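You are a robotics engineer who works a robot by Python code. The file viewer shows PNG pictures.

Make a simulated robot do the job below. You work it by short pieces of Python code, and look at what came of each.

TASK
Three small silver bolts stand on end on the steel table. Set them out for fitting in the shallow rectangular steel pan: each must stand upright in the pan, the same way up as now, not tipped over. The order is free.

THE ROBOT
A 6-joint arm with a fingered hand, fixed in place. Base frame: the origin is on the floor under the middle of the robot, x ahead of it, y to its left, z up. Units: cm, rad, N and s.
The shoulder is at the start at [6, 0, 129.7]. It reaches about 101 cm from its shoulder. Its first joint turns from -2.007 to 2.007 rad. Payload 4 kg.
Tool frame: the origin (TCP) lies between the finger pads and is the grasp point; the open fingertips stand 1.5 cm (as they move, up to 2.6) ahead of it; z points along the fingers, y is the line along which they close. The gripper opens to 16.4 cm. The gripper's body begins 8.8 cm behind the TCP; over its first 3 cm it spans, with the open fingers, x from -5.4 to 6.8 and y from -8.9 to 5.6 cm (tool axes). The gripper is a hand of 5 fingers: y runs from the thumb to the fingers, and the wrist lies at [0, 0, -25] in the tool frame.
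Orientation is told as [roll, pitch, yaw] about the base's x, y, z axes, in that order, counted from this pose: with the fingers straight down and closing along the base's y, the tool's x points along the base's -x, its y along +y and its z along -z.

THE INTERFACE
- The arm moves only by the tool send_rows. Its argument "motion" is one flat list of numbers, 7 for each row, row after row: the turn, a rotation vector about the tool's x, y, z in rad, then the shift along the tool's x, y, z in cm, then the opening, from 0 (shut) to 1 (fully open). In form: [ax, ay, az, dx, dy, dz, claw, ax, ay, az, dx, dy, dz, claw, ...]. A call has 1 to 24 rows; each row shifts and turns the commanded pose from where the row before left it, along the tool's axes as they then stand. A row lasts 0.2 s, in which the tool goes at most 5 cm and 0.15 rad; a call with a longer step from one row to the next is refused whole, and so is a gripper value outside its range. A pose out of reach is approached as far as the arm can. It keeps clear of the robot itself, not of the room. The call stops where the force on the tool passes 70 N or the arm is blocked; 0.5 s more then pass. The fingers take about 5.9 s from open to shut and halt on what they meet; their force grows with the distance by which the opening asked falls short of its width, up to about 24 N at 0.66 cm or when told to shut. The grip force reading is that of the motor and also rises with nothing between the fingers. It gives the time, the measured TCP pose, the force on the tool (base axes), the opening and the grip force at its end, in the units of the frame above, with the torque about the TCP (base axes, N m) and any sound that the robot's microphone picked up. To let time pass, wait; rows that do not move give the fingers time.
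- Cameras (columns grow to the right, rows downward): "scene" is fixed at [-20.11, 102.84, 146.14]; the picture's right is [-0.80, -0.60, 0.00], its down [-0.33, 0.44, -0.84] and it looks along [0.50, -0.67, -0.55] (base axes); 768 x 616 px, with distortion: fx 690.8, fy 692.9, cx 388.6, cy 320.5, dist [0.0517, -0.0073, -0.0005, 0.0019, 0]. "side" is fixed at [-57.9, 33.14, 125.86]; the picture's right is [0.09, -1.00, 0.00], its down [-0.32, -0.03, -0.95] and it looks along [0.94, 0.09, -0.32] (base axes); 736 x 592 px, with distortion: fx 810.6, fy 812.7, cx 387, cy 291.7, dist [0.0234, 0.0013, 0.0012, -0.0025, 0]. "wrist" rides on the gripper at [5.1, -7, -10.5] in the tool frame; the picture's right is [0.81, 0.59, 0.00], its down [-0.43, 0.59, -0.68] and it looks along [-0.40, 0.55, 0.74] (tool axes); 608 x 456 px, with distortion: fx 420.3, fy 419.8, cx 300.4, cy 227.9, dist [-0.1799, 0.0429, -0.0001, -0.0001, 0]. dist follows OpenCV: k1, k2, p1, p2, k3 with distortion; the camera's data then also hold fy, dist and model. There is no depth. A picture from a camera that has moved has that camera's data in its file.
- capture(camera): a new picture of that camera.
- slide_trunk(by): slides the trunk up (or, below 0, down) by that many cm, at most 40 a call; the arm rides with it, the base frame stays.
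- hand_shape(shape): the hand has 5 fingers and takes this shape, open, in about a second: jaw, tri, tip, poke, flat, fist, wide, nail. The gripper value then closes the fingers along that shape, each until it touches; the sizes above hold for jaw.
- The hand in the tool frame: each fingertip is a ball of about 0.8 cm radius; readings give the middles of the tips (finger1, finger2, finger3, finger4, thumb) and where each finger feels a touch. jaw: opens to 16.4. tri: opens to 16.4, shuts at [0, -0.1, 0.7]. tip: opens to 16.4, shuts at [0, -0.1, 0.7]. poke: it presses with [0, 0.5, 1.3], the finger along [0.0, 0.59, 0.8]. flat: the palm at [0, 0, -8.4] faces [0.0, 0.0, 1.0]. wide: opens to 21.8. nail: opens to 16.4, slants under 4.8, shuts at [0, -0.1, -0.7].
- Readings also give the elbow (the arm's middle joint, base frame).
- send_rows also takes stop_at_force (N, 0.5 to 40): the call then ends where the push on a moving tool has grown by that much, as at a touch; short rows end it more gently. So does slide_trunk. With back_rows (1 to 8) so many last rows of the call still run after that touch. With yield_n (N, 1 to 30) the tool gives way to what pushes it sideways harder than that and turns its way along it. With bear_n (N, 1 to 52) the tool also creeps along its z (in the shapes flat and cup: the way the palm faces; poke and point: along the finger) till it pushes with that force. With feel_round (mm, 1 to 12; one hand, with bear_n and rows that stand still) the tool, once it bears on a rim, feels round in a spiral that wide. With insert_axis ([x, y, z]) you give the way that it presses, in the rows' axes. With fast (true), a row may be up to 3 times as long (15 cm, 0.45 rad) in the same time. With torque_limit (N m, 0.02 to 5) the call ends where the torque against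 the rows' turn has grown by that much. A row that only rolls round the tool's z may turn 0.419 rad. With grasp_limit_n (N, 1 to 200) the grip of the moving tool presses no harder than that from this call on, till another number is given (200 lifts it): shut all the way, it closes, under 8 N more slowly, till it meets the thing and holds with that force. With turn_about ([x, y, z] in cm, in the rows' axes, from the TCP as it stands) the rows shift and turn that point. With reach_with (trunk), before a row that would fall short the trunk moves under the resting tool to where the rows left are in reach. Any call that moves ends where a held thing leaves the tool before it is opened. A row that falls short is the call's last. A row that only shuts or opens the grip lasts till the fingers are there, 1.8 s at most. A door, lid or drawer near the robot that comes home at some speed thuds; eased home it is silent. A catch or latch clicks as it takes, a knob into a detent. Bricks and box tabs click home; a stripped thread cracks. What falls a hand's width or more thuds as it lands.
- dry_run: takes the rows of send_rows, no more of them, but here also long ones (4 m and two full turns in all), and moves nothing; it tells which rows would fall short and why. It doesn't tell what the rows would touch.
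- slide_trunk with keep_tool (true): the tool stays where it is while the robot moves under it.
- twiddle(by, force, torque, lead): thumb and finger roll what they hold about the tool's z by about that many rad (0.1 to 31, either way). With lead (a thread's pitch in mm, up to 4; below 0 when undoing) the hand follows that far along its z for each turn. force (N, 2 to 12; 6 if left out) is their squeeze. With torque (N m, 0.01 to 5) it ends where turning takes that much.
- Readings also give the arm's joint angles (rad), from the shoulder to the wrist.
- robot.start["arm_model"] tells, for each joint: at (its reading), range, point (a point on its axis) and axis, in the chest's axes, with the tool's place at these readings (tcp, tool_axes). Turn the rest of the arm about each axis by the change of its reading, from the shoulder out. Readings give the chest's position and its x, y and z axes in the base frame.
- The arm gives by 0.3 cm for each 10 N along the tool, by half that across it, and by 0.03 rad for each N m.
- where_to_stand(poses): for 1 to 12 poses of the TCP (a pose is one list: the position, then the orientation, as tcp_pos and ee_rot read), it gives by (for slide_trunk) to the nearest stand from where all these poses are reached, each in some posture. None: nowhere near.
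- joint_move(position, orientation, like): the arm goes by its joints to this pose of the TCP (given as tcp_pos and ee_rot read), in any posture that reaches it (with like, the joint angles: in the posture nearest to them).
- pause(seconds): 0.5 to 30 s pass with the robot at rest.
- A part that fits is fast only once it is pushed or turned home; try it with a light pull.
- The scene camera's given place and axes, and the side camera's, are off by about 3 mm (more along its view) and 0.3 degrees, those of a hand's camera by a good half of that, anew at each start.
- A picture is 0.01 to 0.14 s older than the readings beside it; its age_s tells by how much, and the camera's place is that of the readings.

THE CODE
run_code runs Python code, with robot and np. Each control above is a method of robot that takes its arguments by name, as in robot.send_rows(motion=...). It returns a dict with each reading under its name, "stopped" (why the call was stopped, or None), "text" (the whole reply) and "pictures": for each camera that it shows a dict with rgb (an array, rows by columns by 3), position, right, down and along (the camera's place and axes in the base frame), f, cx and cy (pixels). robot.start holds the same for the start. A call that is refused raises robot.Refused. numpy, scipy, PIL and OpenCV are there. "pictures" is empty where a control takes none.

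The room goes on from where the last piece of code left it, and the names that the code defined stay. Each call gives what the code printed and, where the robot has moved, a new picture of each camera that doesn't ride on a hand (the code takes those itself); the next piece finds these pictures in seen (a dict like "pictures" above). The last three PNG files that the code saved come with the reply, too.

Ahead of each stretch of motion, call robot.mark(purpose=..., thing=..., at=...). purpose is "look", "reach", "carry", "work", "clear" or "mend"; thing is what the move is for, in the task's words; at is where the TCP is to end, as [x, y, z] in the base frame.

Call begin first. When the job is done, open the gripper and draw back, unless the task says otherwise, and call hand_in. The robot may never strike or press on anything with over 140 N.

Request:
begin()

```text
The code runs in /workdir/runs/start0.
clock: 0.0
tcp_pos: [56.28, 18.51, 109.18]
ee_rot: [-0.001, -0.001, 0.0]
wrist_force: [0.4, 0.4, 1.2]
moment: [0.01, -0.01, 0.03]
opening: 16.43
finger_force: 0.0
shape: jaw
fingertips: [[8.55, -2.74, 0.74], [5.3, 7.32, 0.76], [-5.35, 7.3, 0.67], [-8.47, -2.86, 0.68], [0.03, -9.01, 0.69]]
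joint angles: [-0.351, 0.511, 0.0, 1.794, 0.0, 0.836, -1.22]
elbow: [25.5, 7.11, 158.32]
trunk travel left (down, up): [-82.5, 16.5]
chest position: [0.24, 0.25, 129.84]
chest axes: [[1.0, 0.0, -0.0015], [0.0, 1.0, -0.0015], [0.0015, 0.0015, 1.0]]
at 0 s; pictures: scene, side
```

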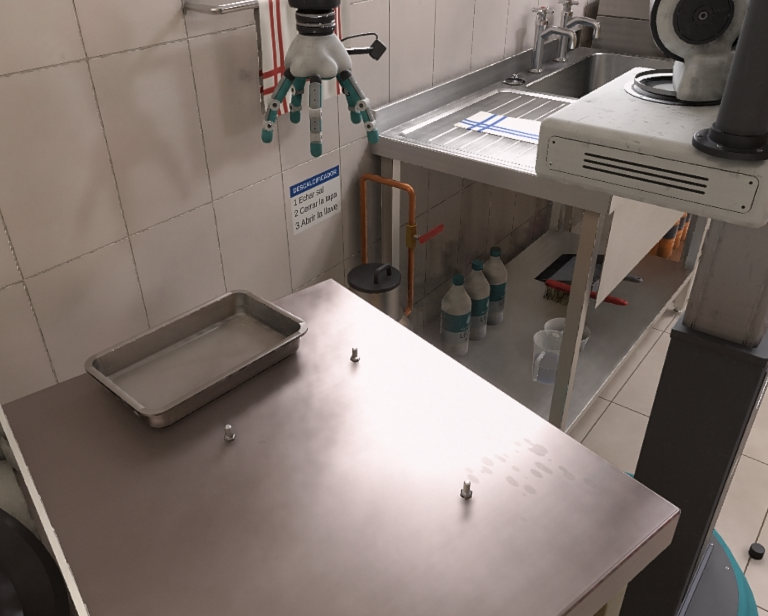

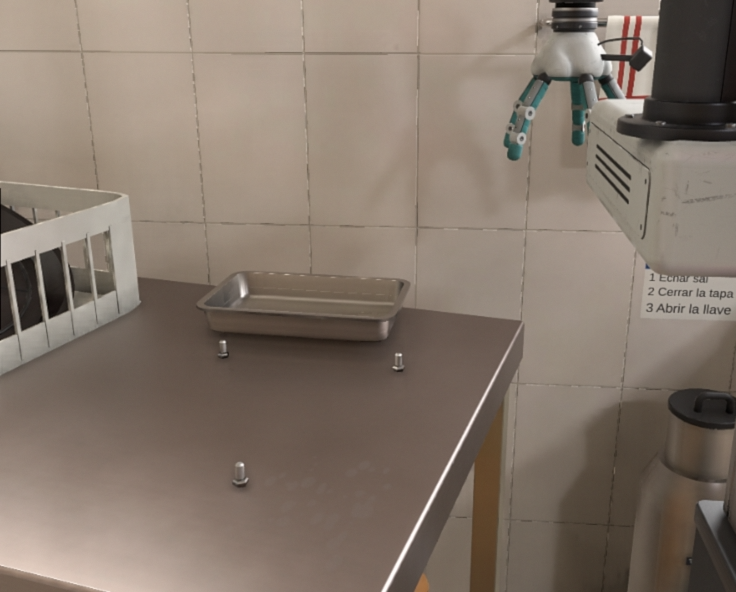

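```python
import cv2, numpy as np
from PIL import Image
print(robot.start.keys())
print(robot.start['arm_model'])
P=robot.start['pictures']
for k,v in P.items(): print(k,{a:b for a,b in v.items() if a!='rgb'})
def crop(img,cx,cy,r,s):
    im=Image.fromarray(np.array(img,dtype=np.uint8)).crop((cx-r,cy-r,cx+r,cy+r)).resize((2*r*s,2*r*s),Image.BICUBIC)
    return np.array(im)
sc=[(354,354),(229,433),(466,490)]
sd=[(398,362),(223,349),(240,474)]
a=np.hstack([crop(P['scene']['rgb'],x,y,20,10) for x,y in sc])
b=np.hstack([crop(P['side']['rgb'],x,y,20,10) for x,y in sd])
Image.fromarray(np.vstack([a,b])).save('c.png')
w=robot.capture(camera='wrist')
print(w['text'])
Image.fromarray(w['pictures']['wrist']['rgb']).save('w.png')
```

```text
dict_keys(['stopped', 'text', 'clock', 'tcp_pos', 'ee_rot', 'wrist_force', 'moment', 'opening', 'finger_force', 'shape', 'fingertips', 'joint angles', 'elbow', 'trunk travel left (down, up)', 'chest position', 'chest axes', 'pictures', 'arm_model'])
{'at': [-0.35064, 0.51121, 0.0, 1.7935, 0.00035, 0.83636, -1.22033], 'range': [[-1.95477, 1.95477], [-0.31416, 2.70526], [0.0, 0.0], [0.03491, 2.56563], [-2.86234, 2.86234], [-1.41372, 1.41372], [-3.00197, 3.00197]], 'point': [[5.82, -0.19, -9.96], [5.8, -0.2, 0.04], [10.65, 1.56, 9.28], [25.16, 6.85, 28.94], [36.64, 11.06, 23.2], [55.84, 18.1, 4.83], [55.85, 18.11, -2.17]], 'axis': [[0.0015, 0.0015, -1.0], [-0.3436, 0.9391, 0.0009], [0.0, 0.0, 0.0], [-0.3436, 0.9391, 0.0009], [0.6984, 0.2562, -0.6683], [-0.3433, 0.9392, 0.0012], [0.0021, 0.002, -1.0]], 'slides': [False, False, False, False, False, False, False], 'tcp': [55.89, 18.15, -20.17], 'tool_axes': [[-1.0, 0.0001, -0.0021], [0.0001, 1.0, 0.002], [0.0021, 0.002, -1.0]]}
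scene {'position': array([-20.11, 102.84, 146.14]), 'right': array([-0.7999, -0.6001,  0.    ]), 'down': array([-0.3283,  0.4376, -0.8371]), 'along': array([ 0.5023, -0.6696, -0.5471]), 'f': 690.8, 'cx': 388.6, 'cy': 320.5, 'fy': 692.9, 'dist': array([ 0.0517, -0.0073, -0.0005,  0.0019,  0.    ]), 'model': 'radial', 'age_s': 0.116}
wrist {'position': array([ 51.16,  11.66, 119.78]), 'right': array([-0.8092,  0.5875, -0.0019]), 'down': array([0.4317, 0.5967, 0.6765]), 'along': array([ 0.3985,  0.5466, -0.7365]), 'f': 420.3, 'cx': 300.4, 'cy': 227.9, 'fy': 419.8, 'dist': array([-1.799e-01,  4.290e-02, -1.000e-04, -1.000e-04,  0.000e+00]), 'model': 'radial', 'age_s': 0.107}
side {'position': array([-57.9 ,  33.14, 125.86]), 'right': array([ 0.0898, -0.996 ,  0.    ]), 'down': array([-0.318 , -0.0287, -0.9477]), 'along': array([ 0.9438,  0.0851, -0.3192]), 'f': 810.6, 'cx': 387.0, 'cy': 291.7, 'fy': 812.7, 'dist': array([ 0.0234,  0.0013,  0.0012, -0.0025,  0.    ]), 'model': 'radial', 'age_s': 0.139}
taken
at 0 s; pictures: c.png, w.png
```

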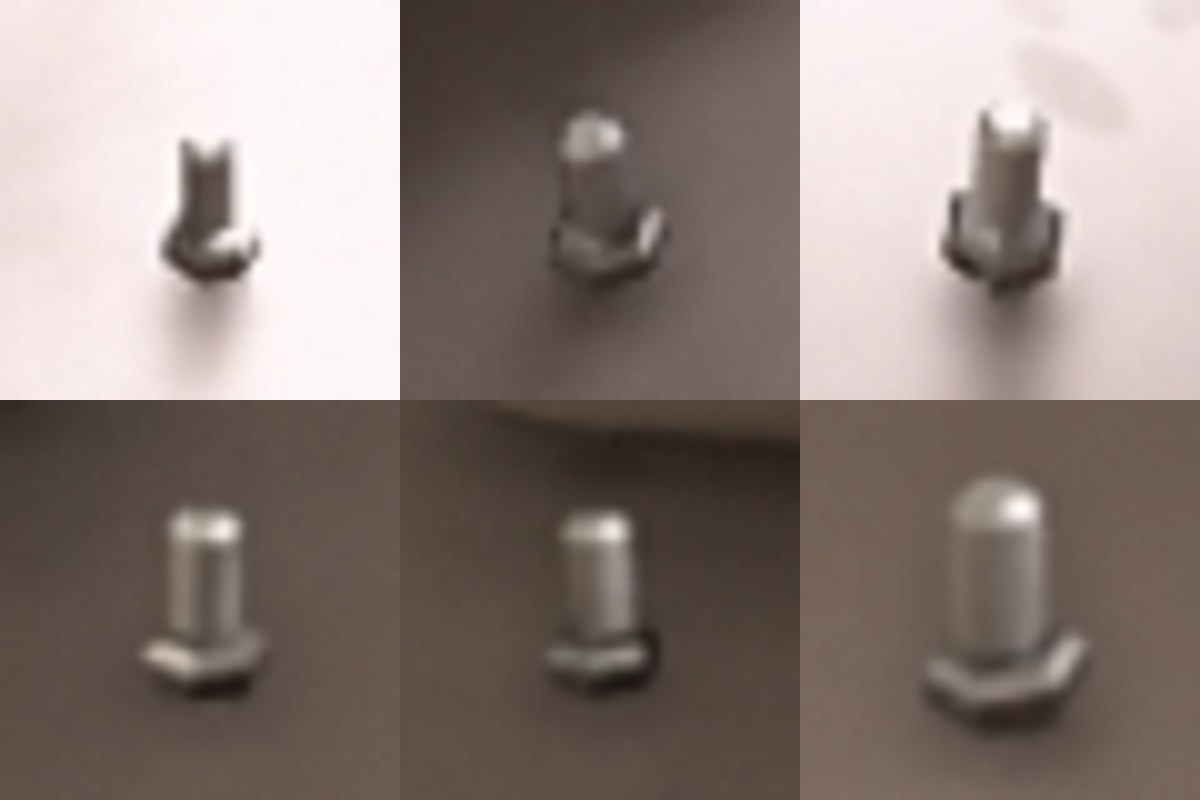

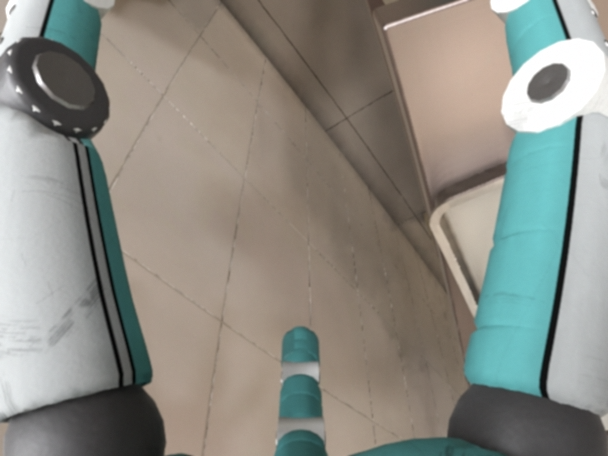

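```python
from scipy.spatial.transform import Rotation as Rot
def KD(c): return np.array([[c['f'],0,c['cx']],[0,c['fy'],c['cy']],[0,0,1.]]), np.array(c['dist'],float)
def RM(c): return np.array([c['right'],c['down'],c['along']],float)
def ray(c,uv):
    K,D=KD(c)
    p=cv2.undistortPointsIter(np.array([[uv]],float),K,D,None,None,(3,100,1e-9))[0,0]
    d=RM(c).T@np.array([p[0],p[1],1]); return np.array(c['position'],float),d/np.linalg.norm(d)
def proj(c,X):
    K,D=KD(c); X=np.atleast_2d(np.array(X,float)); Y=(X-c['position'])@RM(c).T
    return cv2.projectPoints(Y,np.zeros(3),np.zeros(3),K,D)[0][:,0]
def tri(rs):
    A=np.zeros((3,3));b=np.zeros(3)
    for o,d in rs:
        M=np.eye(3)-np.outer(d,d);A+=M;b+=M@o
    X=np.linalg.solve(A,b)
    return X,[round(float(np.linalg.norm(np.cross(X-o,d))),2) for o,d in rs]
def onz(c,uv,z):
    o,d=ray(c,uv);return o+d*(z-o[2])/d[2]
S,D_=P['scene'],P['side']
def px(c,i,x,y): return (c[i][0]-20+(x%400)/10-0.5,c[i][1]-20+(y%400)/10-0.5)
tops=[((206,140),(206,520)),((592,132),(596,520)),((1012,118),(997,497))]
heads=[((211,243),(203,655)),((607,240),(602,655)),((1002,238),(1004,675))]
for i in range(3):
    for L in (tops,heads):
        print(i,*tri([ray(S,px(sc,i,*L[i][0])),ray(D_,px(sd,i,*L[i][1]))]))
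print('corner',tri([ray(S,(332,279)),ray(D_,(523,321))]))
a=np.array(Image.fromarray(S['rgb']).crop((70,270,350,440)).resize((1120,680),Image.BICUBIC))
b=np.array(Image.fromarray(D_['rgb']).crop((170,250,450,380)).resize((1120,520),Image.BICUBIC))
Image.fromarray(np.vstack([a,b])).save('c.png')
```

```text
0 [33.40828236 39.90816382 87.27649923] [0.22, 0.22]
0 [33.34797624 39.94172289 85.4882562 ] [0.19, 0.19]
1 [35.49756581 62.45810298 87.26858529] [0.15, 0.15]
1 [35.51633959 62.48971247 85.43439116] [0.17, 0.17]
2 [ 6.4825142  52.46739329 87.2507911 ] [0.17, 0.17]
2 [ 6.46410109 52.51027842 85.38168678] [0.16, 0.16]
corner (array([52.0293476 , 23.44925018, 84.98024687]), [0.12, 0.12])
at 0 s; pictures: c.png
```

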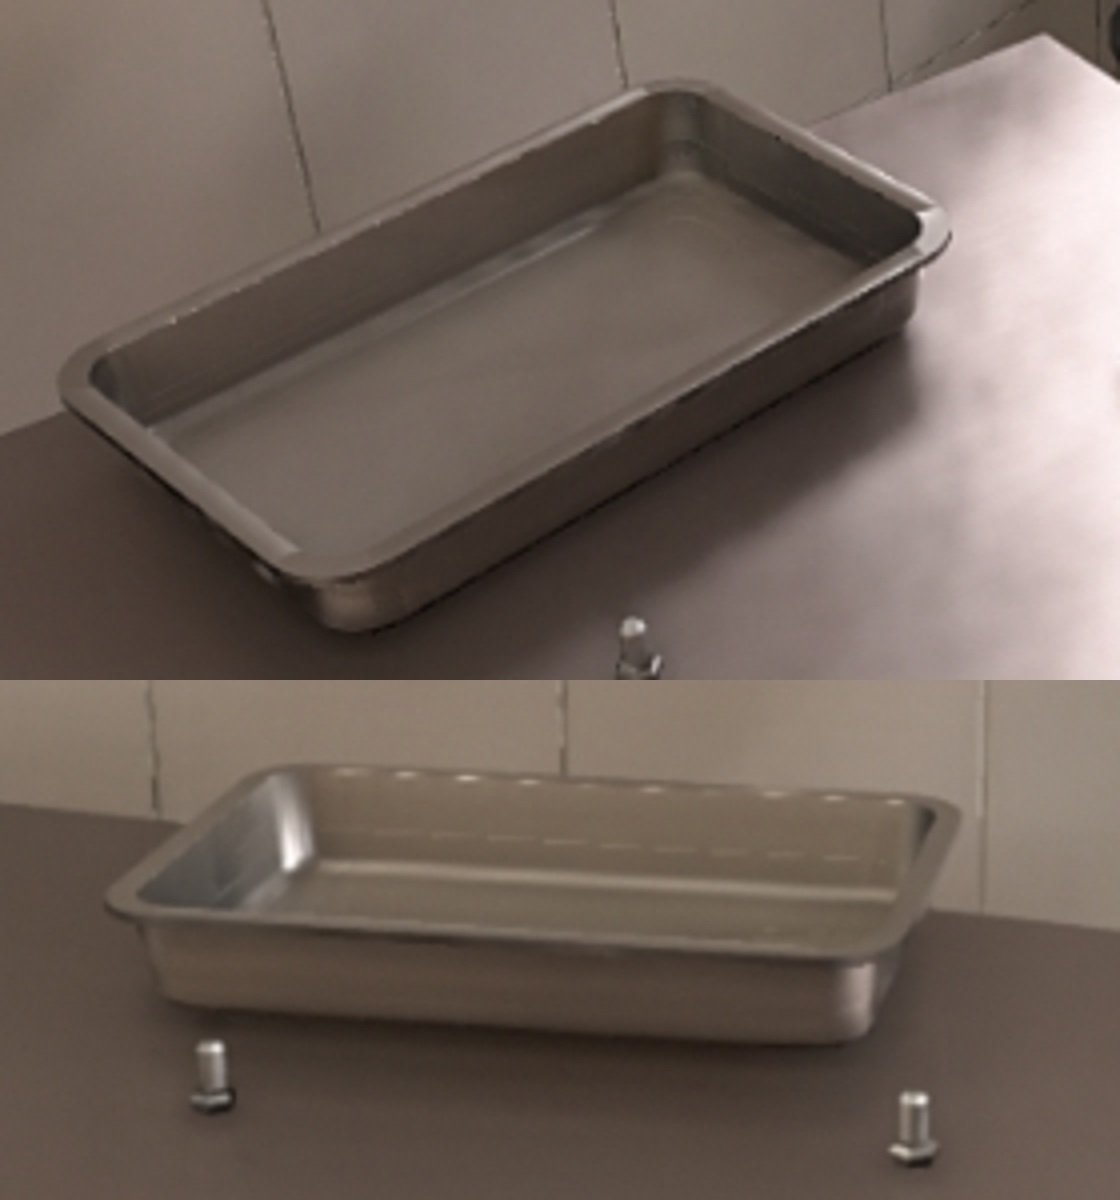

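```python
from scipy.optimize import least_squares
sp=[(60,385),(75,352),(200,290),(400,196),(600,101),(670,79),(720,90),(830,146),(935,204),(950,230),(925,262),(800,330),(600,440),(400,556),(340,580),(285,568),(170,488),(75,412)]
dp=[(106,903),(130,873),(200,815),(262,772),(310,764),(600,778),(900,793),(955,803),(960,815),(925,890),(890,950),(850,963),(600,950),(300,928),(140,920)]
sp=[(70+x/4-.5,270+y/4-.5) for x,y in sp]; dp=[(170+x/4-.5,250+(y-680)/4-.5) for x,y in dp]
def sdf(p,q):
    cx,cy,th,a,b,r=q; d=p[:2]-[cx,cy]; c,s=np.cos(th),np.sin(th)
    u=np.abs([c*d[0]+s*d[1],-s*d[0]+c*d[1]])-[a-r,b-r]
    return np.linalg.norm(np.maximum(u,0))+min(max(u),0)-r
def res(q): return [sdf(onz(S,p,q[6]),q[:6]) for p in sp]+[sdf(onz(D_,p,q[6]),q[:6]) for p in dp]
r=least_squares(res,[47,55,0,8,13,2,88.5]);print(r.x,np.round(r.fun,2)); pan=r.x
print('bottom edge', [onz(S,(70+x/4,270+y/4),85) for x,y in [(420,610),(880,350)]],[onz(D_,(170+x/4,250+(y-680)/4),85) for x,y in [(200,1006),(830,1043)]])
print('table',[onz(S,p,85) for p in [(332,279),(680,510),(2,403),(90,615)]])
print('rack',[onz(D_,p,85) for p in [(139,308),(0,375)]])
def Rtool(rpy): return Rot.from_euler('xyz',rpy).as_matrix()@np.diag([-1,1,-1.])
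st=robot.start
tips=np.array(st['tcp_pos'])+np.array(st['fingertips'])@Rtool(st['ee_rot']).T
def overlay(c,pts,box,s):
    im=np.array(Image.fromarray(c['rgb']).crop(box).resize(((box[2]-box[0])*s,(box[3]-box[1])*s),Image.BICUBIC))
    for u,v in proj(c,pts):
        cv2.drawMarker(im,(int((u+.5-box[0])*s),int((v+.5-box[1])*s)),(255,0,0),cv2.MARKER_CROSS,10,1)
    return im
Image.fromarray(np.vstack([overlay(S,tips,(240,60,400,170),6),overlay(D_,tips,(480,60,640,170),6)])).save('c.png')
for yaw in [0,0.5,1,1.57,2.2,-0.5,-1,-1.57]:
    print(yaw,robot.where_to_stand(poses=[[33.4,39.9,87.3,0,0,yaw],[35.5,62.5,87.3,0,0,yaw],[6.5,52.5,87.3,0,0,yaw],[48,60,87.3,0,0,yaw],[48,60,97,0,0,yaw]])['text'])
```

```text
[ 5.04169914e+01  5.40106554e+01 -8.27836347e-02  9.06103365e+00
  1.39092361e+01  2.65365937e+00  8.87741884e+01] [-0.22  0.08  0.15  0.16  0.21  0.33  0.2   0.35  0.27  0.03 -0.11 -0.25
 -0.41 -0.29 -0.21 -0.37 -0.09 -0.12  0.29  0.29  0.27  0.04 -0.17 -0.25
 -0.14 -0.22 -0.45 -0.44 -0.17  0.36  0.43  0.09  0.34]
bottom edge [array([43.83597663, 64.44657825, 85.        ]), array([41.76682461, 44.92037693, 85.        ])] [array([43.82284457, 65.37726356, 85.        ]), array([42.3633016 , 43.45642642, 85.        ])]
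table [array([52.16481261, 23.28949562, 85.        ]), array([-13.69280014,  39.49568019,  85.        ]), array([65.67893552, 75.7144856 , 85.        ]), array([27.96876472, 87.13754593, 85.        ])]
rack [array([52.11349998, 80.0254819 , 85.        ]), array([27.60889388, 87.57705576, 85.        ])]
0 by: None
0.5 by: None
1 by: None
1.57 by: None
2.2 by: None
-0.5 by: None
-1 by: None
-1.57 by: None
at 0 s; pictures: scene, side, c.png
```

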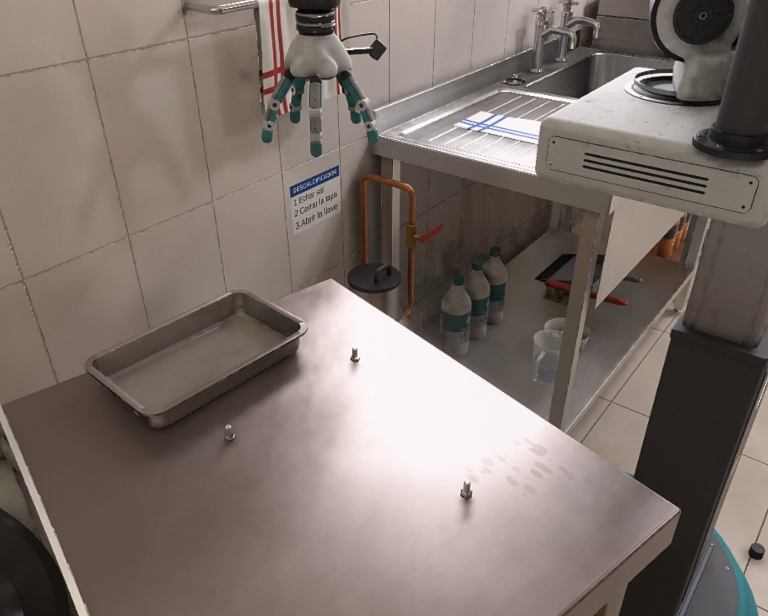

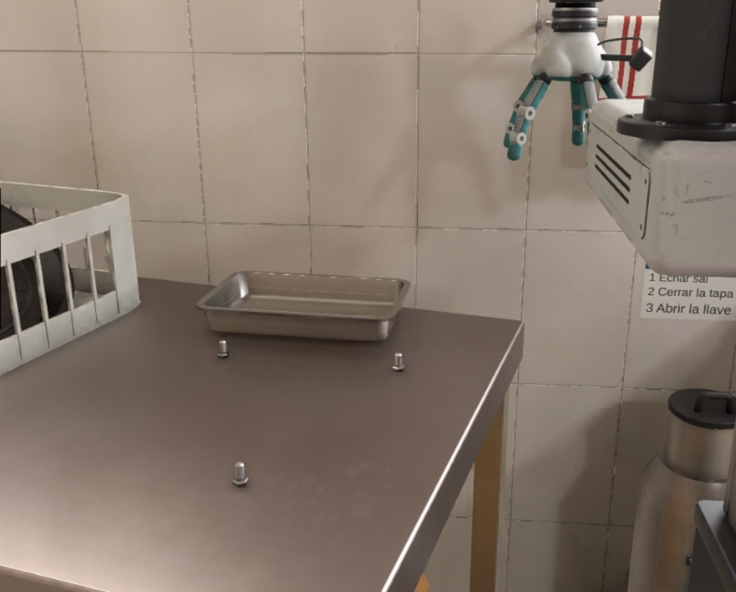

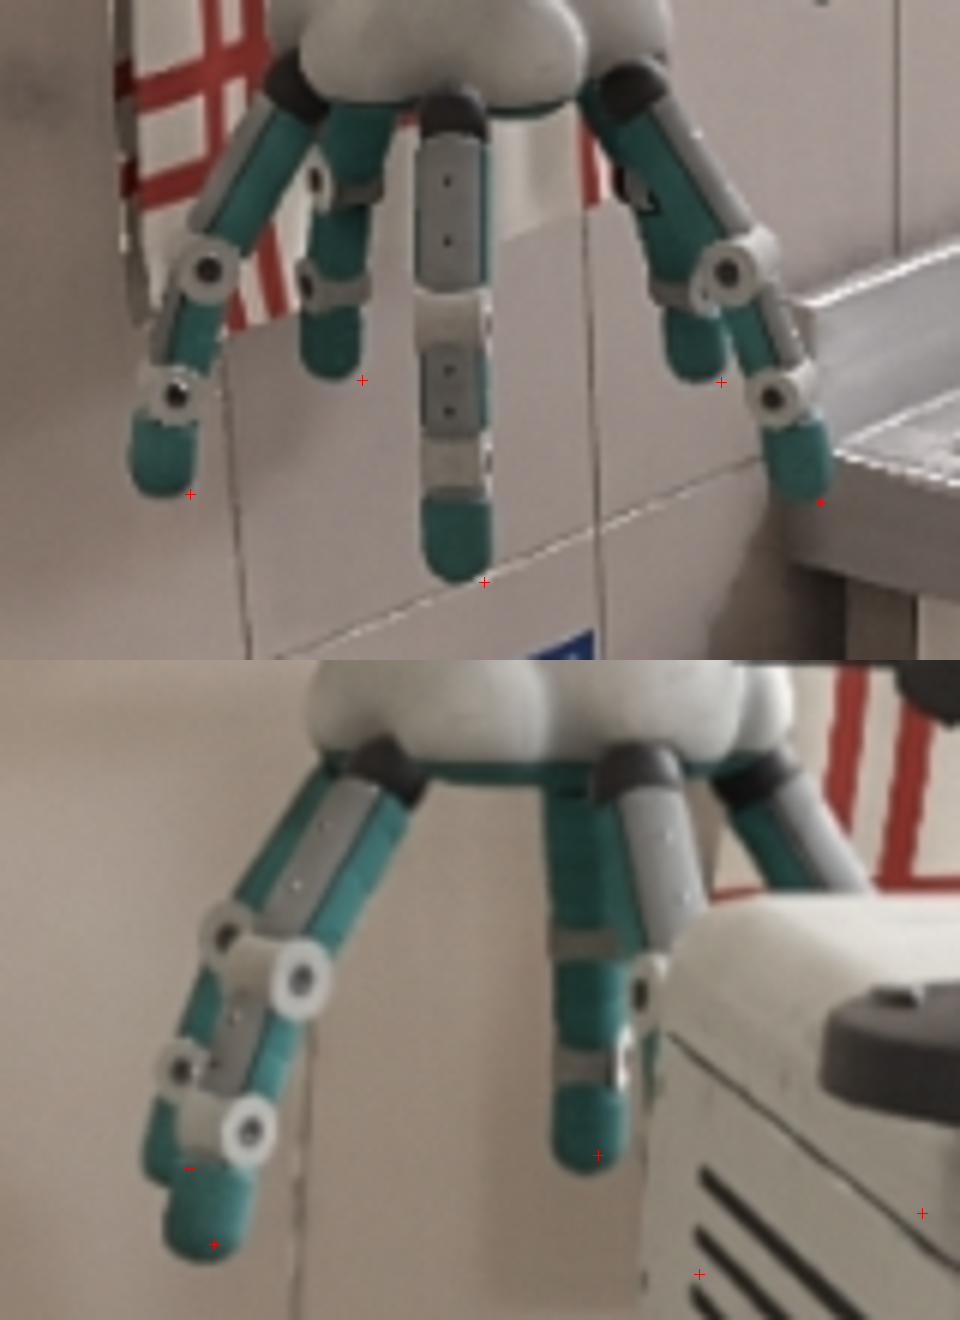

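```python
for p in [[56.28,18.51,109.18],[33.4,39.9,87.3],[35.5,62.5,87.3],[6.5,52.5,87.3],[48,60,87.3],[48,54,87.3],[48,48,87.3],[48,60,97],[48,48,97]]:
    print(p,[robot.where_to_stand(poses=[p+[0,0,yaw]])['text'] for yaw in [-1,0,1,2]])
```

```text
[56.28, 18.51, 109.18] ['by: 0.0', 'by: 0.0', 'by: 0.0', 'by: None']
[33.4, 39.9, 87.3] ['by: 0.0', 'by: 0.0', 'by: 0.0', 'by: 0.0']
[35.5, 62.5, 87.3] ['by: -10.0', 'by: -10.0', 'by: -10.0', 'by: -10.0']
[6.5, 52.5, 87.3] ['by: 0.0', 'by: 0.0', 'by: 0.0', 'by: 0.0']
[48, 60, 87.3] ['by: None', 'by: None', 'by: None', 'by: None']
[48, 54, 87.3] ['by: -10.0', 'by: -10.0', 'by: -10.0', 'by: -10.0']
[48, 48, 87.3] ['by: -10.0', 'by: -10.0', 'by: -10.0', 'by: -10.0']
[48, 60, 97] ['by: None', 'by: None', 'by: None', 'by: None']
[48, 48, 97] ['by: 0.0', 'by: 0.0', 'by: 0.0', 'by: 0.0']
at 0 s; pictures: scene, side
```

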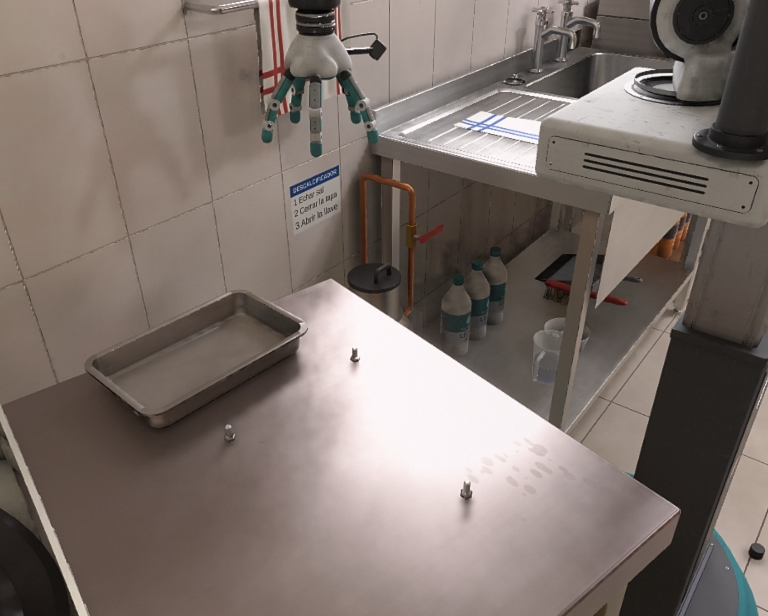

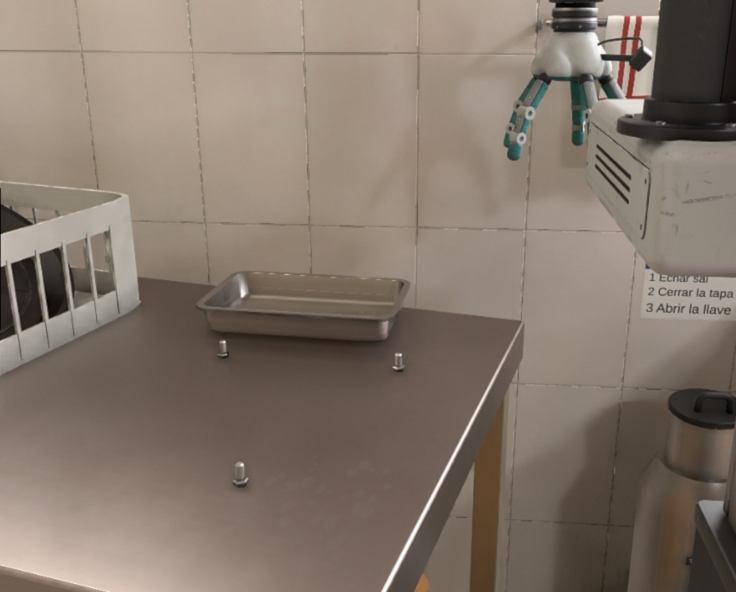

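```python
import copy
def adj(c,p):
    c=dict(c); R=RM(c); R2=Rot.from_rotvec(p[:3]).as_matrix()@R
    c['position']=np.array(c['position'])+R.T@p[3:6]; c['right'],c['down'],c['along']=R2; return c
cal={'scene':[],'side':[]}
for i,(x,y) in zip(range(5),[(797,469),(457,546),(162,464),(331,349),(695,352)]): cal['scene'].append((tips[i],(240+x/6-.5,60+y/6-.5),1.0))
for i,(x,y) in zip([0,1,2],[(586,1139),(201,1225),(175,1153)]): cal['side'].append((tips[i],(480+x/6-.5,60+(y-660)/6-.5),1.0))
pairs=[(px(sc,i,*L[i][0]),px(sd,i,*L[i][1])) for i in range(3) for L in (tops,heads)]
def calib():
    def f(p):
        a,b=adj(S,p[:6]),adj(D_,p[6:12]); r=list(p/np.tile([.005,.005,.005,.3,.3,.5],2))
        for c,k in ((a,'scene'),(b,'side')):
            for X,uv,s in cal[k]: r+=list((proj(c,X)[0]-uv)/s)
        for u,v in pairs:
            X,_=tri([ray(a,u),ray(b,v)]); r+=list((proj(a,X)[0]-u)/.6)+list((proj(b,X)[0]-v)/.6)
        return r
    r=least_squares(f,np.zeros(12),x_scale=np.tile([.005,.005,.005,.3,.3,.5],2),diff_step=None); print(np.round(r.x,4),np.round(r.fun,1))
    return r.x
cp=calib(); Sc,Dc=adj(S,cp[:6]),adj(D_,cp[6:])
for u,v in pairs: print(*tri([ray(Sc,u),ray(Dc,v)]))
print('corner',tri([ray(Sc,(332,279)),ray(Dc,(523,321))]))
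def res(q): return [sdf(onz(Sc,p,q[6]),q[:6]) for p in sp]+[sdf(onz(Dc,p,q[6]),q[:6]) for p in dp]
r=least_squares(res,[47,55,0,8,13,2,88.5]);print(np.round(r.x,3),np.round(r.fun,2)); pan=r.x
def rows_for(p0,R0,wps):
    rows=[];p=np.array(p0,float);R=R0
    for q,Rn,g in wps:
        rows+=list(Rot.from_matrix(R.T@Rn).as_rotvec())+list(R.T@(np.array(q)-p))+[g]; p=np.array(q,float);R=Rn
    return [float(x) for x in rows]
Ry=Rtool([0,0,0.65])
W=[[33.4,39.9,95],[33.4,39.9,87],[48,47,95],[48,47,87],[35.5,62.5,95],[35.5,62.5,87],[49,57,95],[49,57,87],[50,59,87],[6.5,52.5,95],[6.5,52.5,87]]
print(robot.dry_run(motion=rows_for(st['tcp_pos'],Rtool(st['ee_rot']),[(q,Ry,.3) for q in W]))['text'])
```

```text
[ 0.0066 -0.0043 -0.0058  0.1095  0.3331 -0.5314  0.0029 -0.     -0.0185
  0.5294  0.696  -1.2382] [ 1.3 -0.9 -1.2  0.4  1.1 -1.1  0.6 -0.  -3.7  1.8  2.3 -2.5 -0.7 -0.6
  0.2  0.1  0.4 -0.5  0.6 -0.5 -0.3 -0.8 10.  12.5 -5.7 -5.2 -5.3 -5.2
  0.1  1.2  0.6 -1.3  0.1  1.   0.5 -1.   0.  -0.6 -0.4  0.5  0.  -0.2
 -0.2  0.1  0.   0.  -0.1 -0.   0.  -0.1 -0.2  0.1]
[33.12365718 39.52958454 86.096238  ] [0.1, 0.1]
[33.04677678 39.59239673 84.29399296] [0.08, 0.08]
[35.31439097 62.40361175 86.42594715] [0.05, 0.05]
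[35.3148072  62.46111304 84.58063817] [0.02, 0.02]
[ 5.95033401 52.4824314  86.33356453] [0.0, 0.0]
[ 5.92024443 52.55304975 84.44910058] [0.01, 0.01]
corner (array([51.87603527, 22.73778403, 83.49570185]), [0.1, 0.1])
[50.023 53.92  -0.114  9.006 14.022  2.259 87.99 ] [-0.21 -0.16 -0.02  0.11  0.3  -0.03 -0.25  0.08  0.16 -0.19 -0.09 -0.13
 -0.14  0.1  -0.07 -0.46 -0.03  0.1  -0.15  0.22  0.32  0.25  0.21 -0.06
 -0.25 -0.25 -0.15  0.07  0.26  0.52  0.32 -0.21 -0.15]
every row is in reach
fingertips at the last pose, as now bent (base frame): [[1.2, 45.0, 86.6], [-2.3, 55.0, 86.6], [6.1, 61.4, 86.6], [14.8, 55.3, 86.6], [11.8, 45.2, 86.6]]
at 0 s; pictures: scene, side
```

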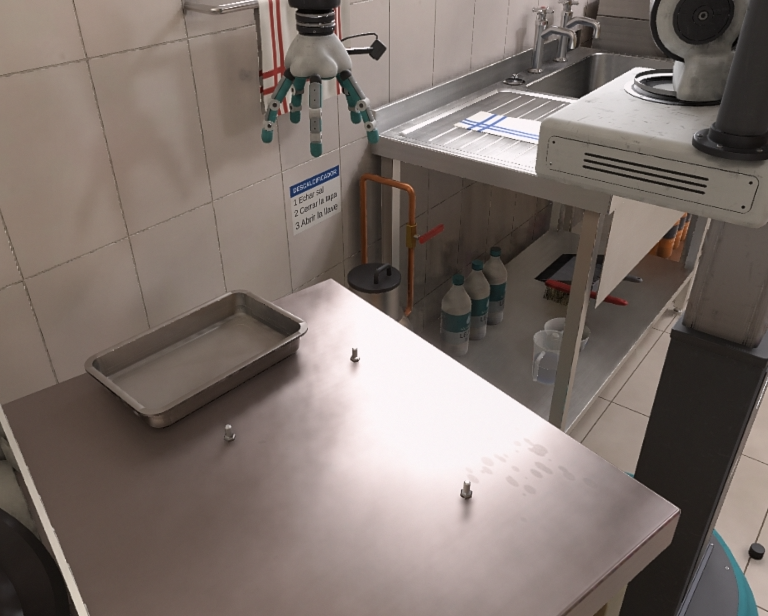

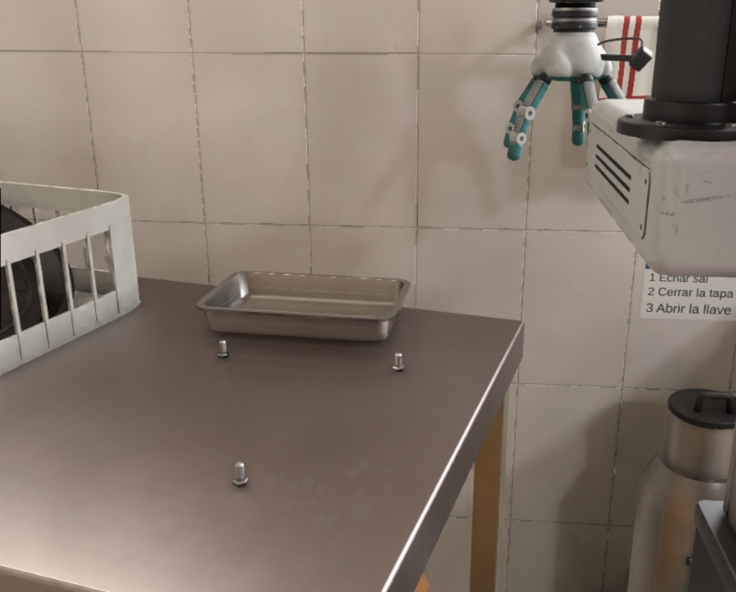

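```python
cal['side'][0]=(tips[3],cal['side'][0][1],1.0)
cp=calib(); Sc,Dc=adj(S,cp[:6]),adj(D_,cp[6:])
BB=[tri([ray(Sc,u),ray(Dc,v)])[0] for u,v in pairs]; print(np.round(BB,2))
print('corner',tri([ray(Sc,(332,279)),ray(Dc,(523,321))]))
r=least_squares(res,[47,55,0,8,13,2,88.5]);print(np.round(r.x,3),np.round(r.fun,2)); pan=r.x
```

```text
[ 0.0051 -0.0047 -0.0011  0.118   0.1413  0.3791  0.0025 -0.002  -0.0006
  0.0385  0.1355 -0.1721] [ 1.  -0.9 -0.2  0.4  0.5  0.8  0.5 -0.4 -0.1  0.1  0.5 -0.3 -0.3  0.3
  0.   0.8 -0.1 -0.2  0.6 -0.2  0.1 -0.2 -0.1 -0.1  0.1  0.3  0.3 -0.2
  0.   0.1  0.  -0.1  0.  -0.1 -0.1  0.2  0.  -0.1 -0.2  0.1  0.1  0.2
  0.  -0.2  0.   0.1 -0.  -0.1  0.  -0.1 -0.2  0.2]
[[32.8  39.72 86.91]
 [32.73 39.75 85.12]
 [34.97 62.2  86.92]
 [34.99 62.23 85.09]
 [ 6.06 52.33 86.94]
 [ 6.04 52.37 85.07]]
corner (array([51.20755163, 23.28818013, 84.57974983]), [0.13, 0.13])
[ 4.9404e+01  5.3895e+01 -8.8000e-02  8.9260e+00  1.3765e+01  2.5560e+00
  8.8609e+01] [-0.12 -0.02 -0.03 -0.05 -0.03 -0.08 -0.09  0.09  0.04 -0.02  0.1  -0.06
 -0.23 -0.14 -0.02 -0.18  0.1   0.09  0.02  0.1   0.08 -0.08 -0.07  0.02
  0.18  0.22 -0.09 -0.1  -0.04  0.21  0.19 -0.1   0.12]
at 0 s; pictures: none, as the robot has not moved
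```

```python
B=[(BB[2*i][:2]+BB[2*i+1][:2])/2 for i in range(3)]
last=dict(robot.start); G=1.0
def bez(C,t):
    C=[np.array(c,float) for c in C]
    while len(C)>1: C=[a*(1-t)+b*t for a,b in zip(C[:-1],C[1:])]
    return C[0]
def go(ctrl,n,g=None,R=Ry,ease=True,**kw):
    global last,G
    p0=np.array(last['tcp_pos']);R0=Rtool(last['ee_rot'])
    if g is None: g=G
    pts=np.array([bez([p0]+list(ctrl),t) for t in np.linspace(0,1,400)])
    s=np.r_[0,np.cumsum(np.linalg.norm(np.diff(pts,axis=0),axis=1))]
    rv=Rot.from_matrix(R0.T@R).as_rotvec(); w=[]
    for k in range(1,n+1):
        t=k/n; e=(3*t*t-2*t**3) if ease else t
        w.append(([np.interp(e*s[-1],s,pts[:,j]) for j in range(3)],R0@Rot.from_rotvec(rv*e).as_matrix(),g))
    last=robot.send_rows(motion=rows_for(p0,R0,w),**kw); G=g
    print(last['text']); return last
def tipsW(r=None):
    r=r or last
    return np.array(r['tcp_pos'])+np.array(r['fingertips'])@Rtool(r['ee_rot']).T
def look(extra=[],r=45,s=6,ctr=None):
    global pics
    pics={k:robot.capture(camera=k)['pictures'][k] for k in ('scene','side','wrist')}
    pts=list(tipsW())+list(extra); ims=[]; global boxes; boxes={}
    if ctr is None: ctr=np.array(last['tcp_pos'])-[0,0,2]
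    for k,p in (('scene',cp[:6]),('side',cp[6:])):
        c=adj(pics[k],p); u,v=np.round(proj(c,ctr)[0]).astype(int); boxes[k]=(u-r,v-r,u+r,v+r)
        ims.append(overlay(c,pts,boxes[k],s))
    Image.fromarray(np.hstack(ims)).save('c.png')
    Image.fromarray(overlay(pics['wrist'],pts,(0,0,608,456),2)).save('w.png'); print(boxes)
T=[*B[0],91.5]
robot.mark(purpose='reach',thing='first silver bolt',at=[float(x) for x in T])
go([[40,33,107],[*B[0],103],T],22,g=0.22)
look([BB[0],BB[1]])
```

```text
clock: 5.5
tcp_pos: [32.64, 39.71, 91.84]
ee_rot: [-0.001, 0.0, 0.642]
wrist_force: [0.3, 0.0, -0.1]
moment: [0.01, 0.02, -0.01]
opening: 3.59
finger_force: 0.0
shape: jaw
fingertips: [[2.44, -0.8, 0.77], [1.56, 2.0, 0.61], [-1.5, 2.06, 0.7], [-2.4, -0.82, 0.78], [0.06, -2.66, 0.45]]
joint angles: [-0.979, 0.773, 0.0, 1.944, -0.002, 0.422, -1.234]
elbow: [21.09, 22.75, 152.33]
joints allow a turn about the tool's z of: [4.189, -1.745]
trunk travel left (down, up): [-82.5, 16.5]
chest position: [0.03, 0.34, 129.76]
chest axes: [[1.0, 0.0, -0.0008], [0.0, 1.0, -0.0026], [0.0008, 0.0026, 1.0]]
{'scene': (np.int64(309), np.int64(286), np.int64(399), np.int64(376)), 'side': (np.int64(353), np.int64(286), np.int64(443), np.int64(376))}
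at 5 s; pictures: scene, side, c.png, w.png
```

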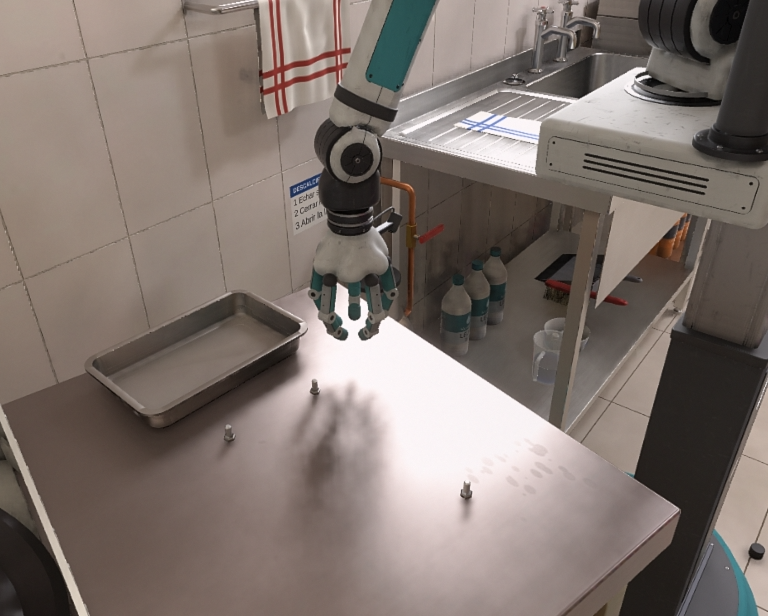

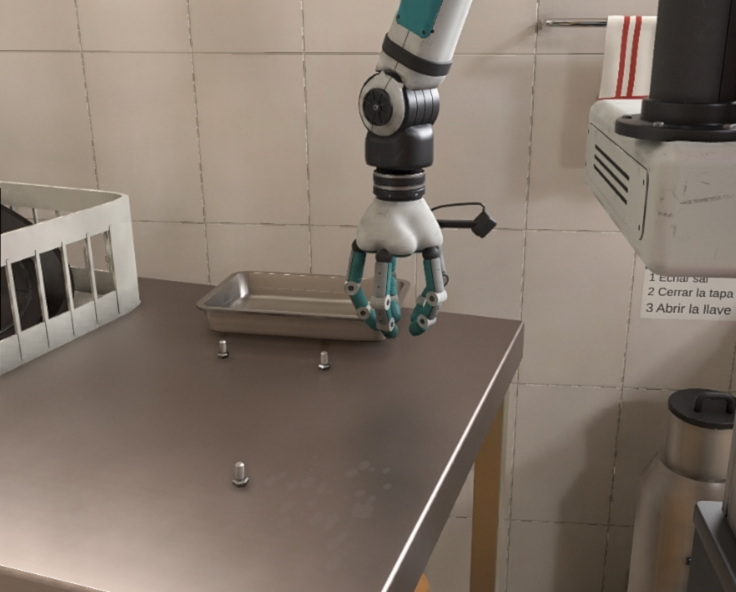

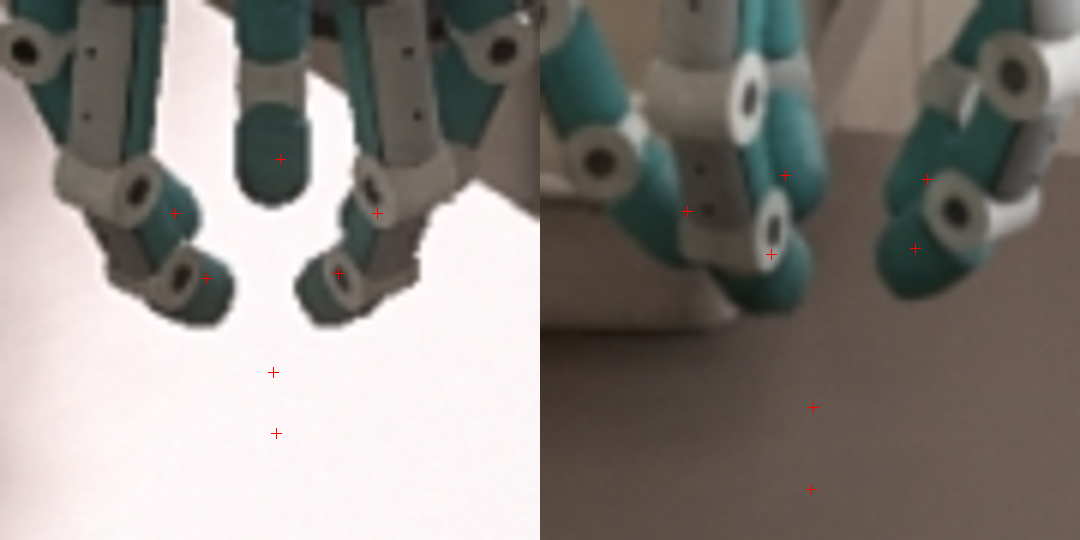

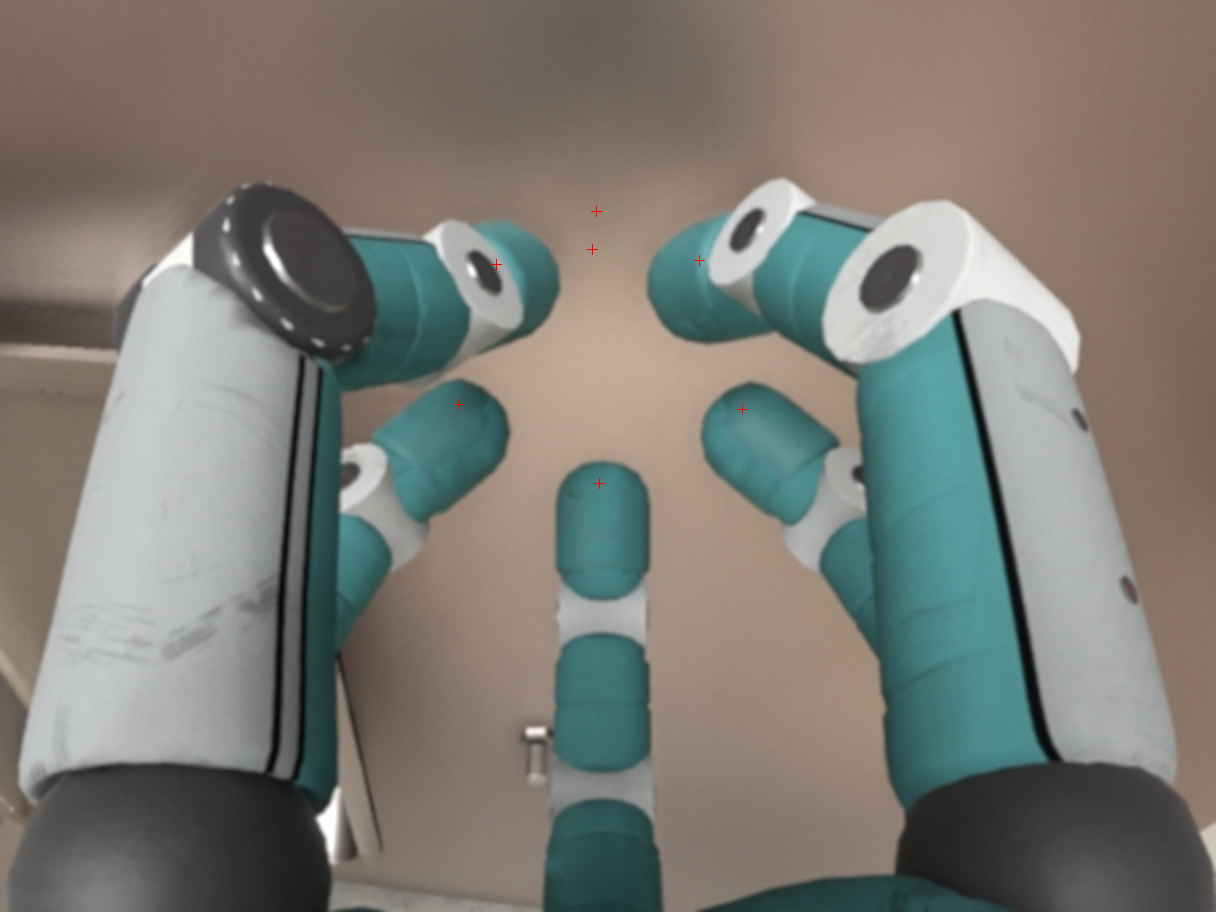

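```python
def avgcap(k,n=6):
    ps=[robot.capture(camera=k)['pictures'][k] for _ in range(n)]
    c=dict(ps[-1]); c['rgb']=np.mean([p['rgb'] for p in ps],axis=0).round().astype(np.uint8); return c
S1,D1=avgcap('scene'),avgcap('side')
sc=[(314,387),(229,433),(466,490)]
sd=[(324,360),(223,349),(240,474)]
a=np.hstack([crop(S1['rgb'],x,y,20,10) for x,y in sc])
b=np.hstack([crop(D1['rgb'],x,y,20,10) for x,y in sd])
Image.fromarray(np.vstack([a,b])).save('c.png')
d1=np.clip(np.abs(S1['rgb'].astype(int)-S['rgb'])*3,0,255).astype(np.uint8)
d2=np.clip(np.abs(D1['rgb'].astype(int)-D_['rgb'])*3,0,255).astype(np.uint8)
Image.fromarray(np.hstack([d1[:592],d2])).save('d.png')
Image.fromarray(np.hstack([overlay(adj(S1,cp[:6]),tipsW(),(324,296,384,346),11),overlay(adj(D1,cp[6:]),tipsW(),(368,296,428,346),11)])).save('e.png')
```

```text
at 5 s; pictures: c.png, d.png, e.png
```

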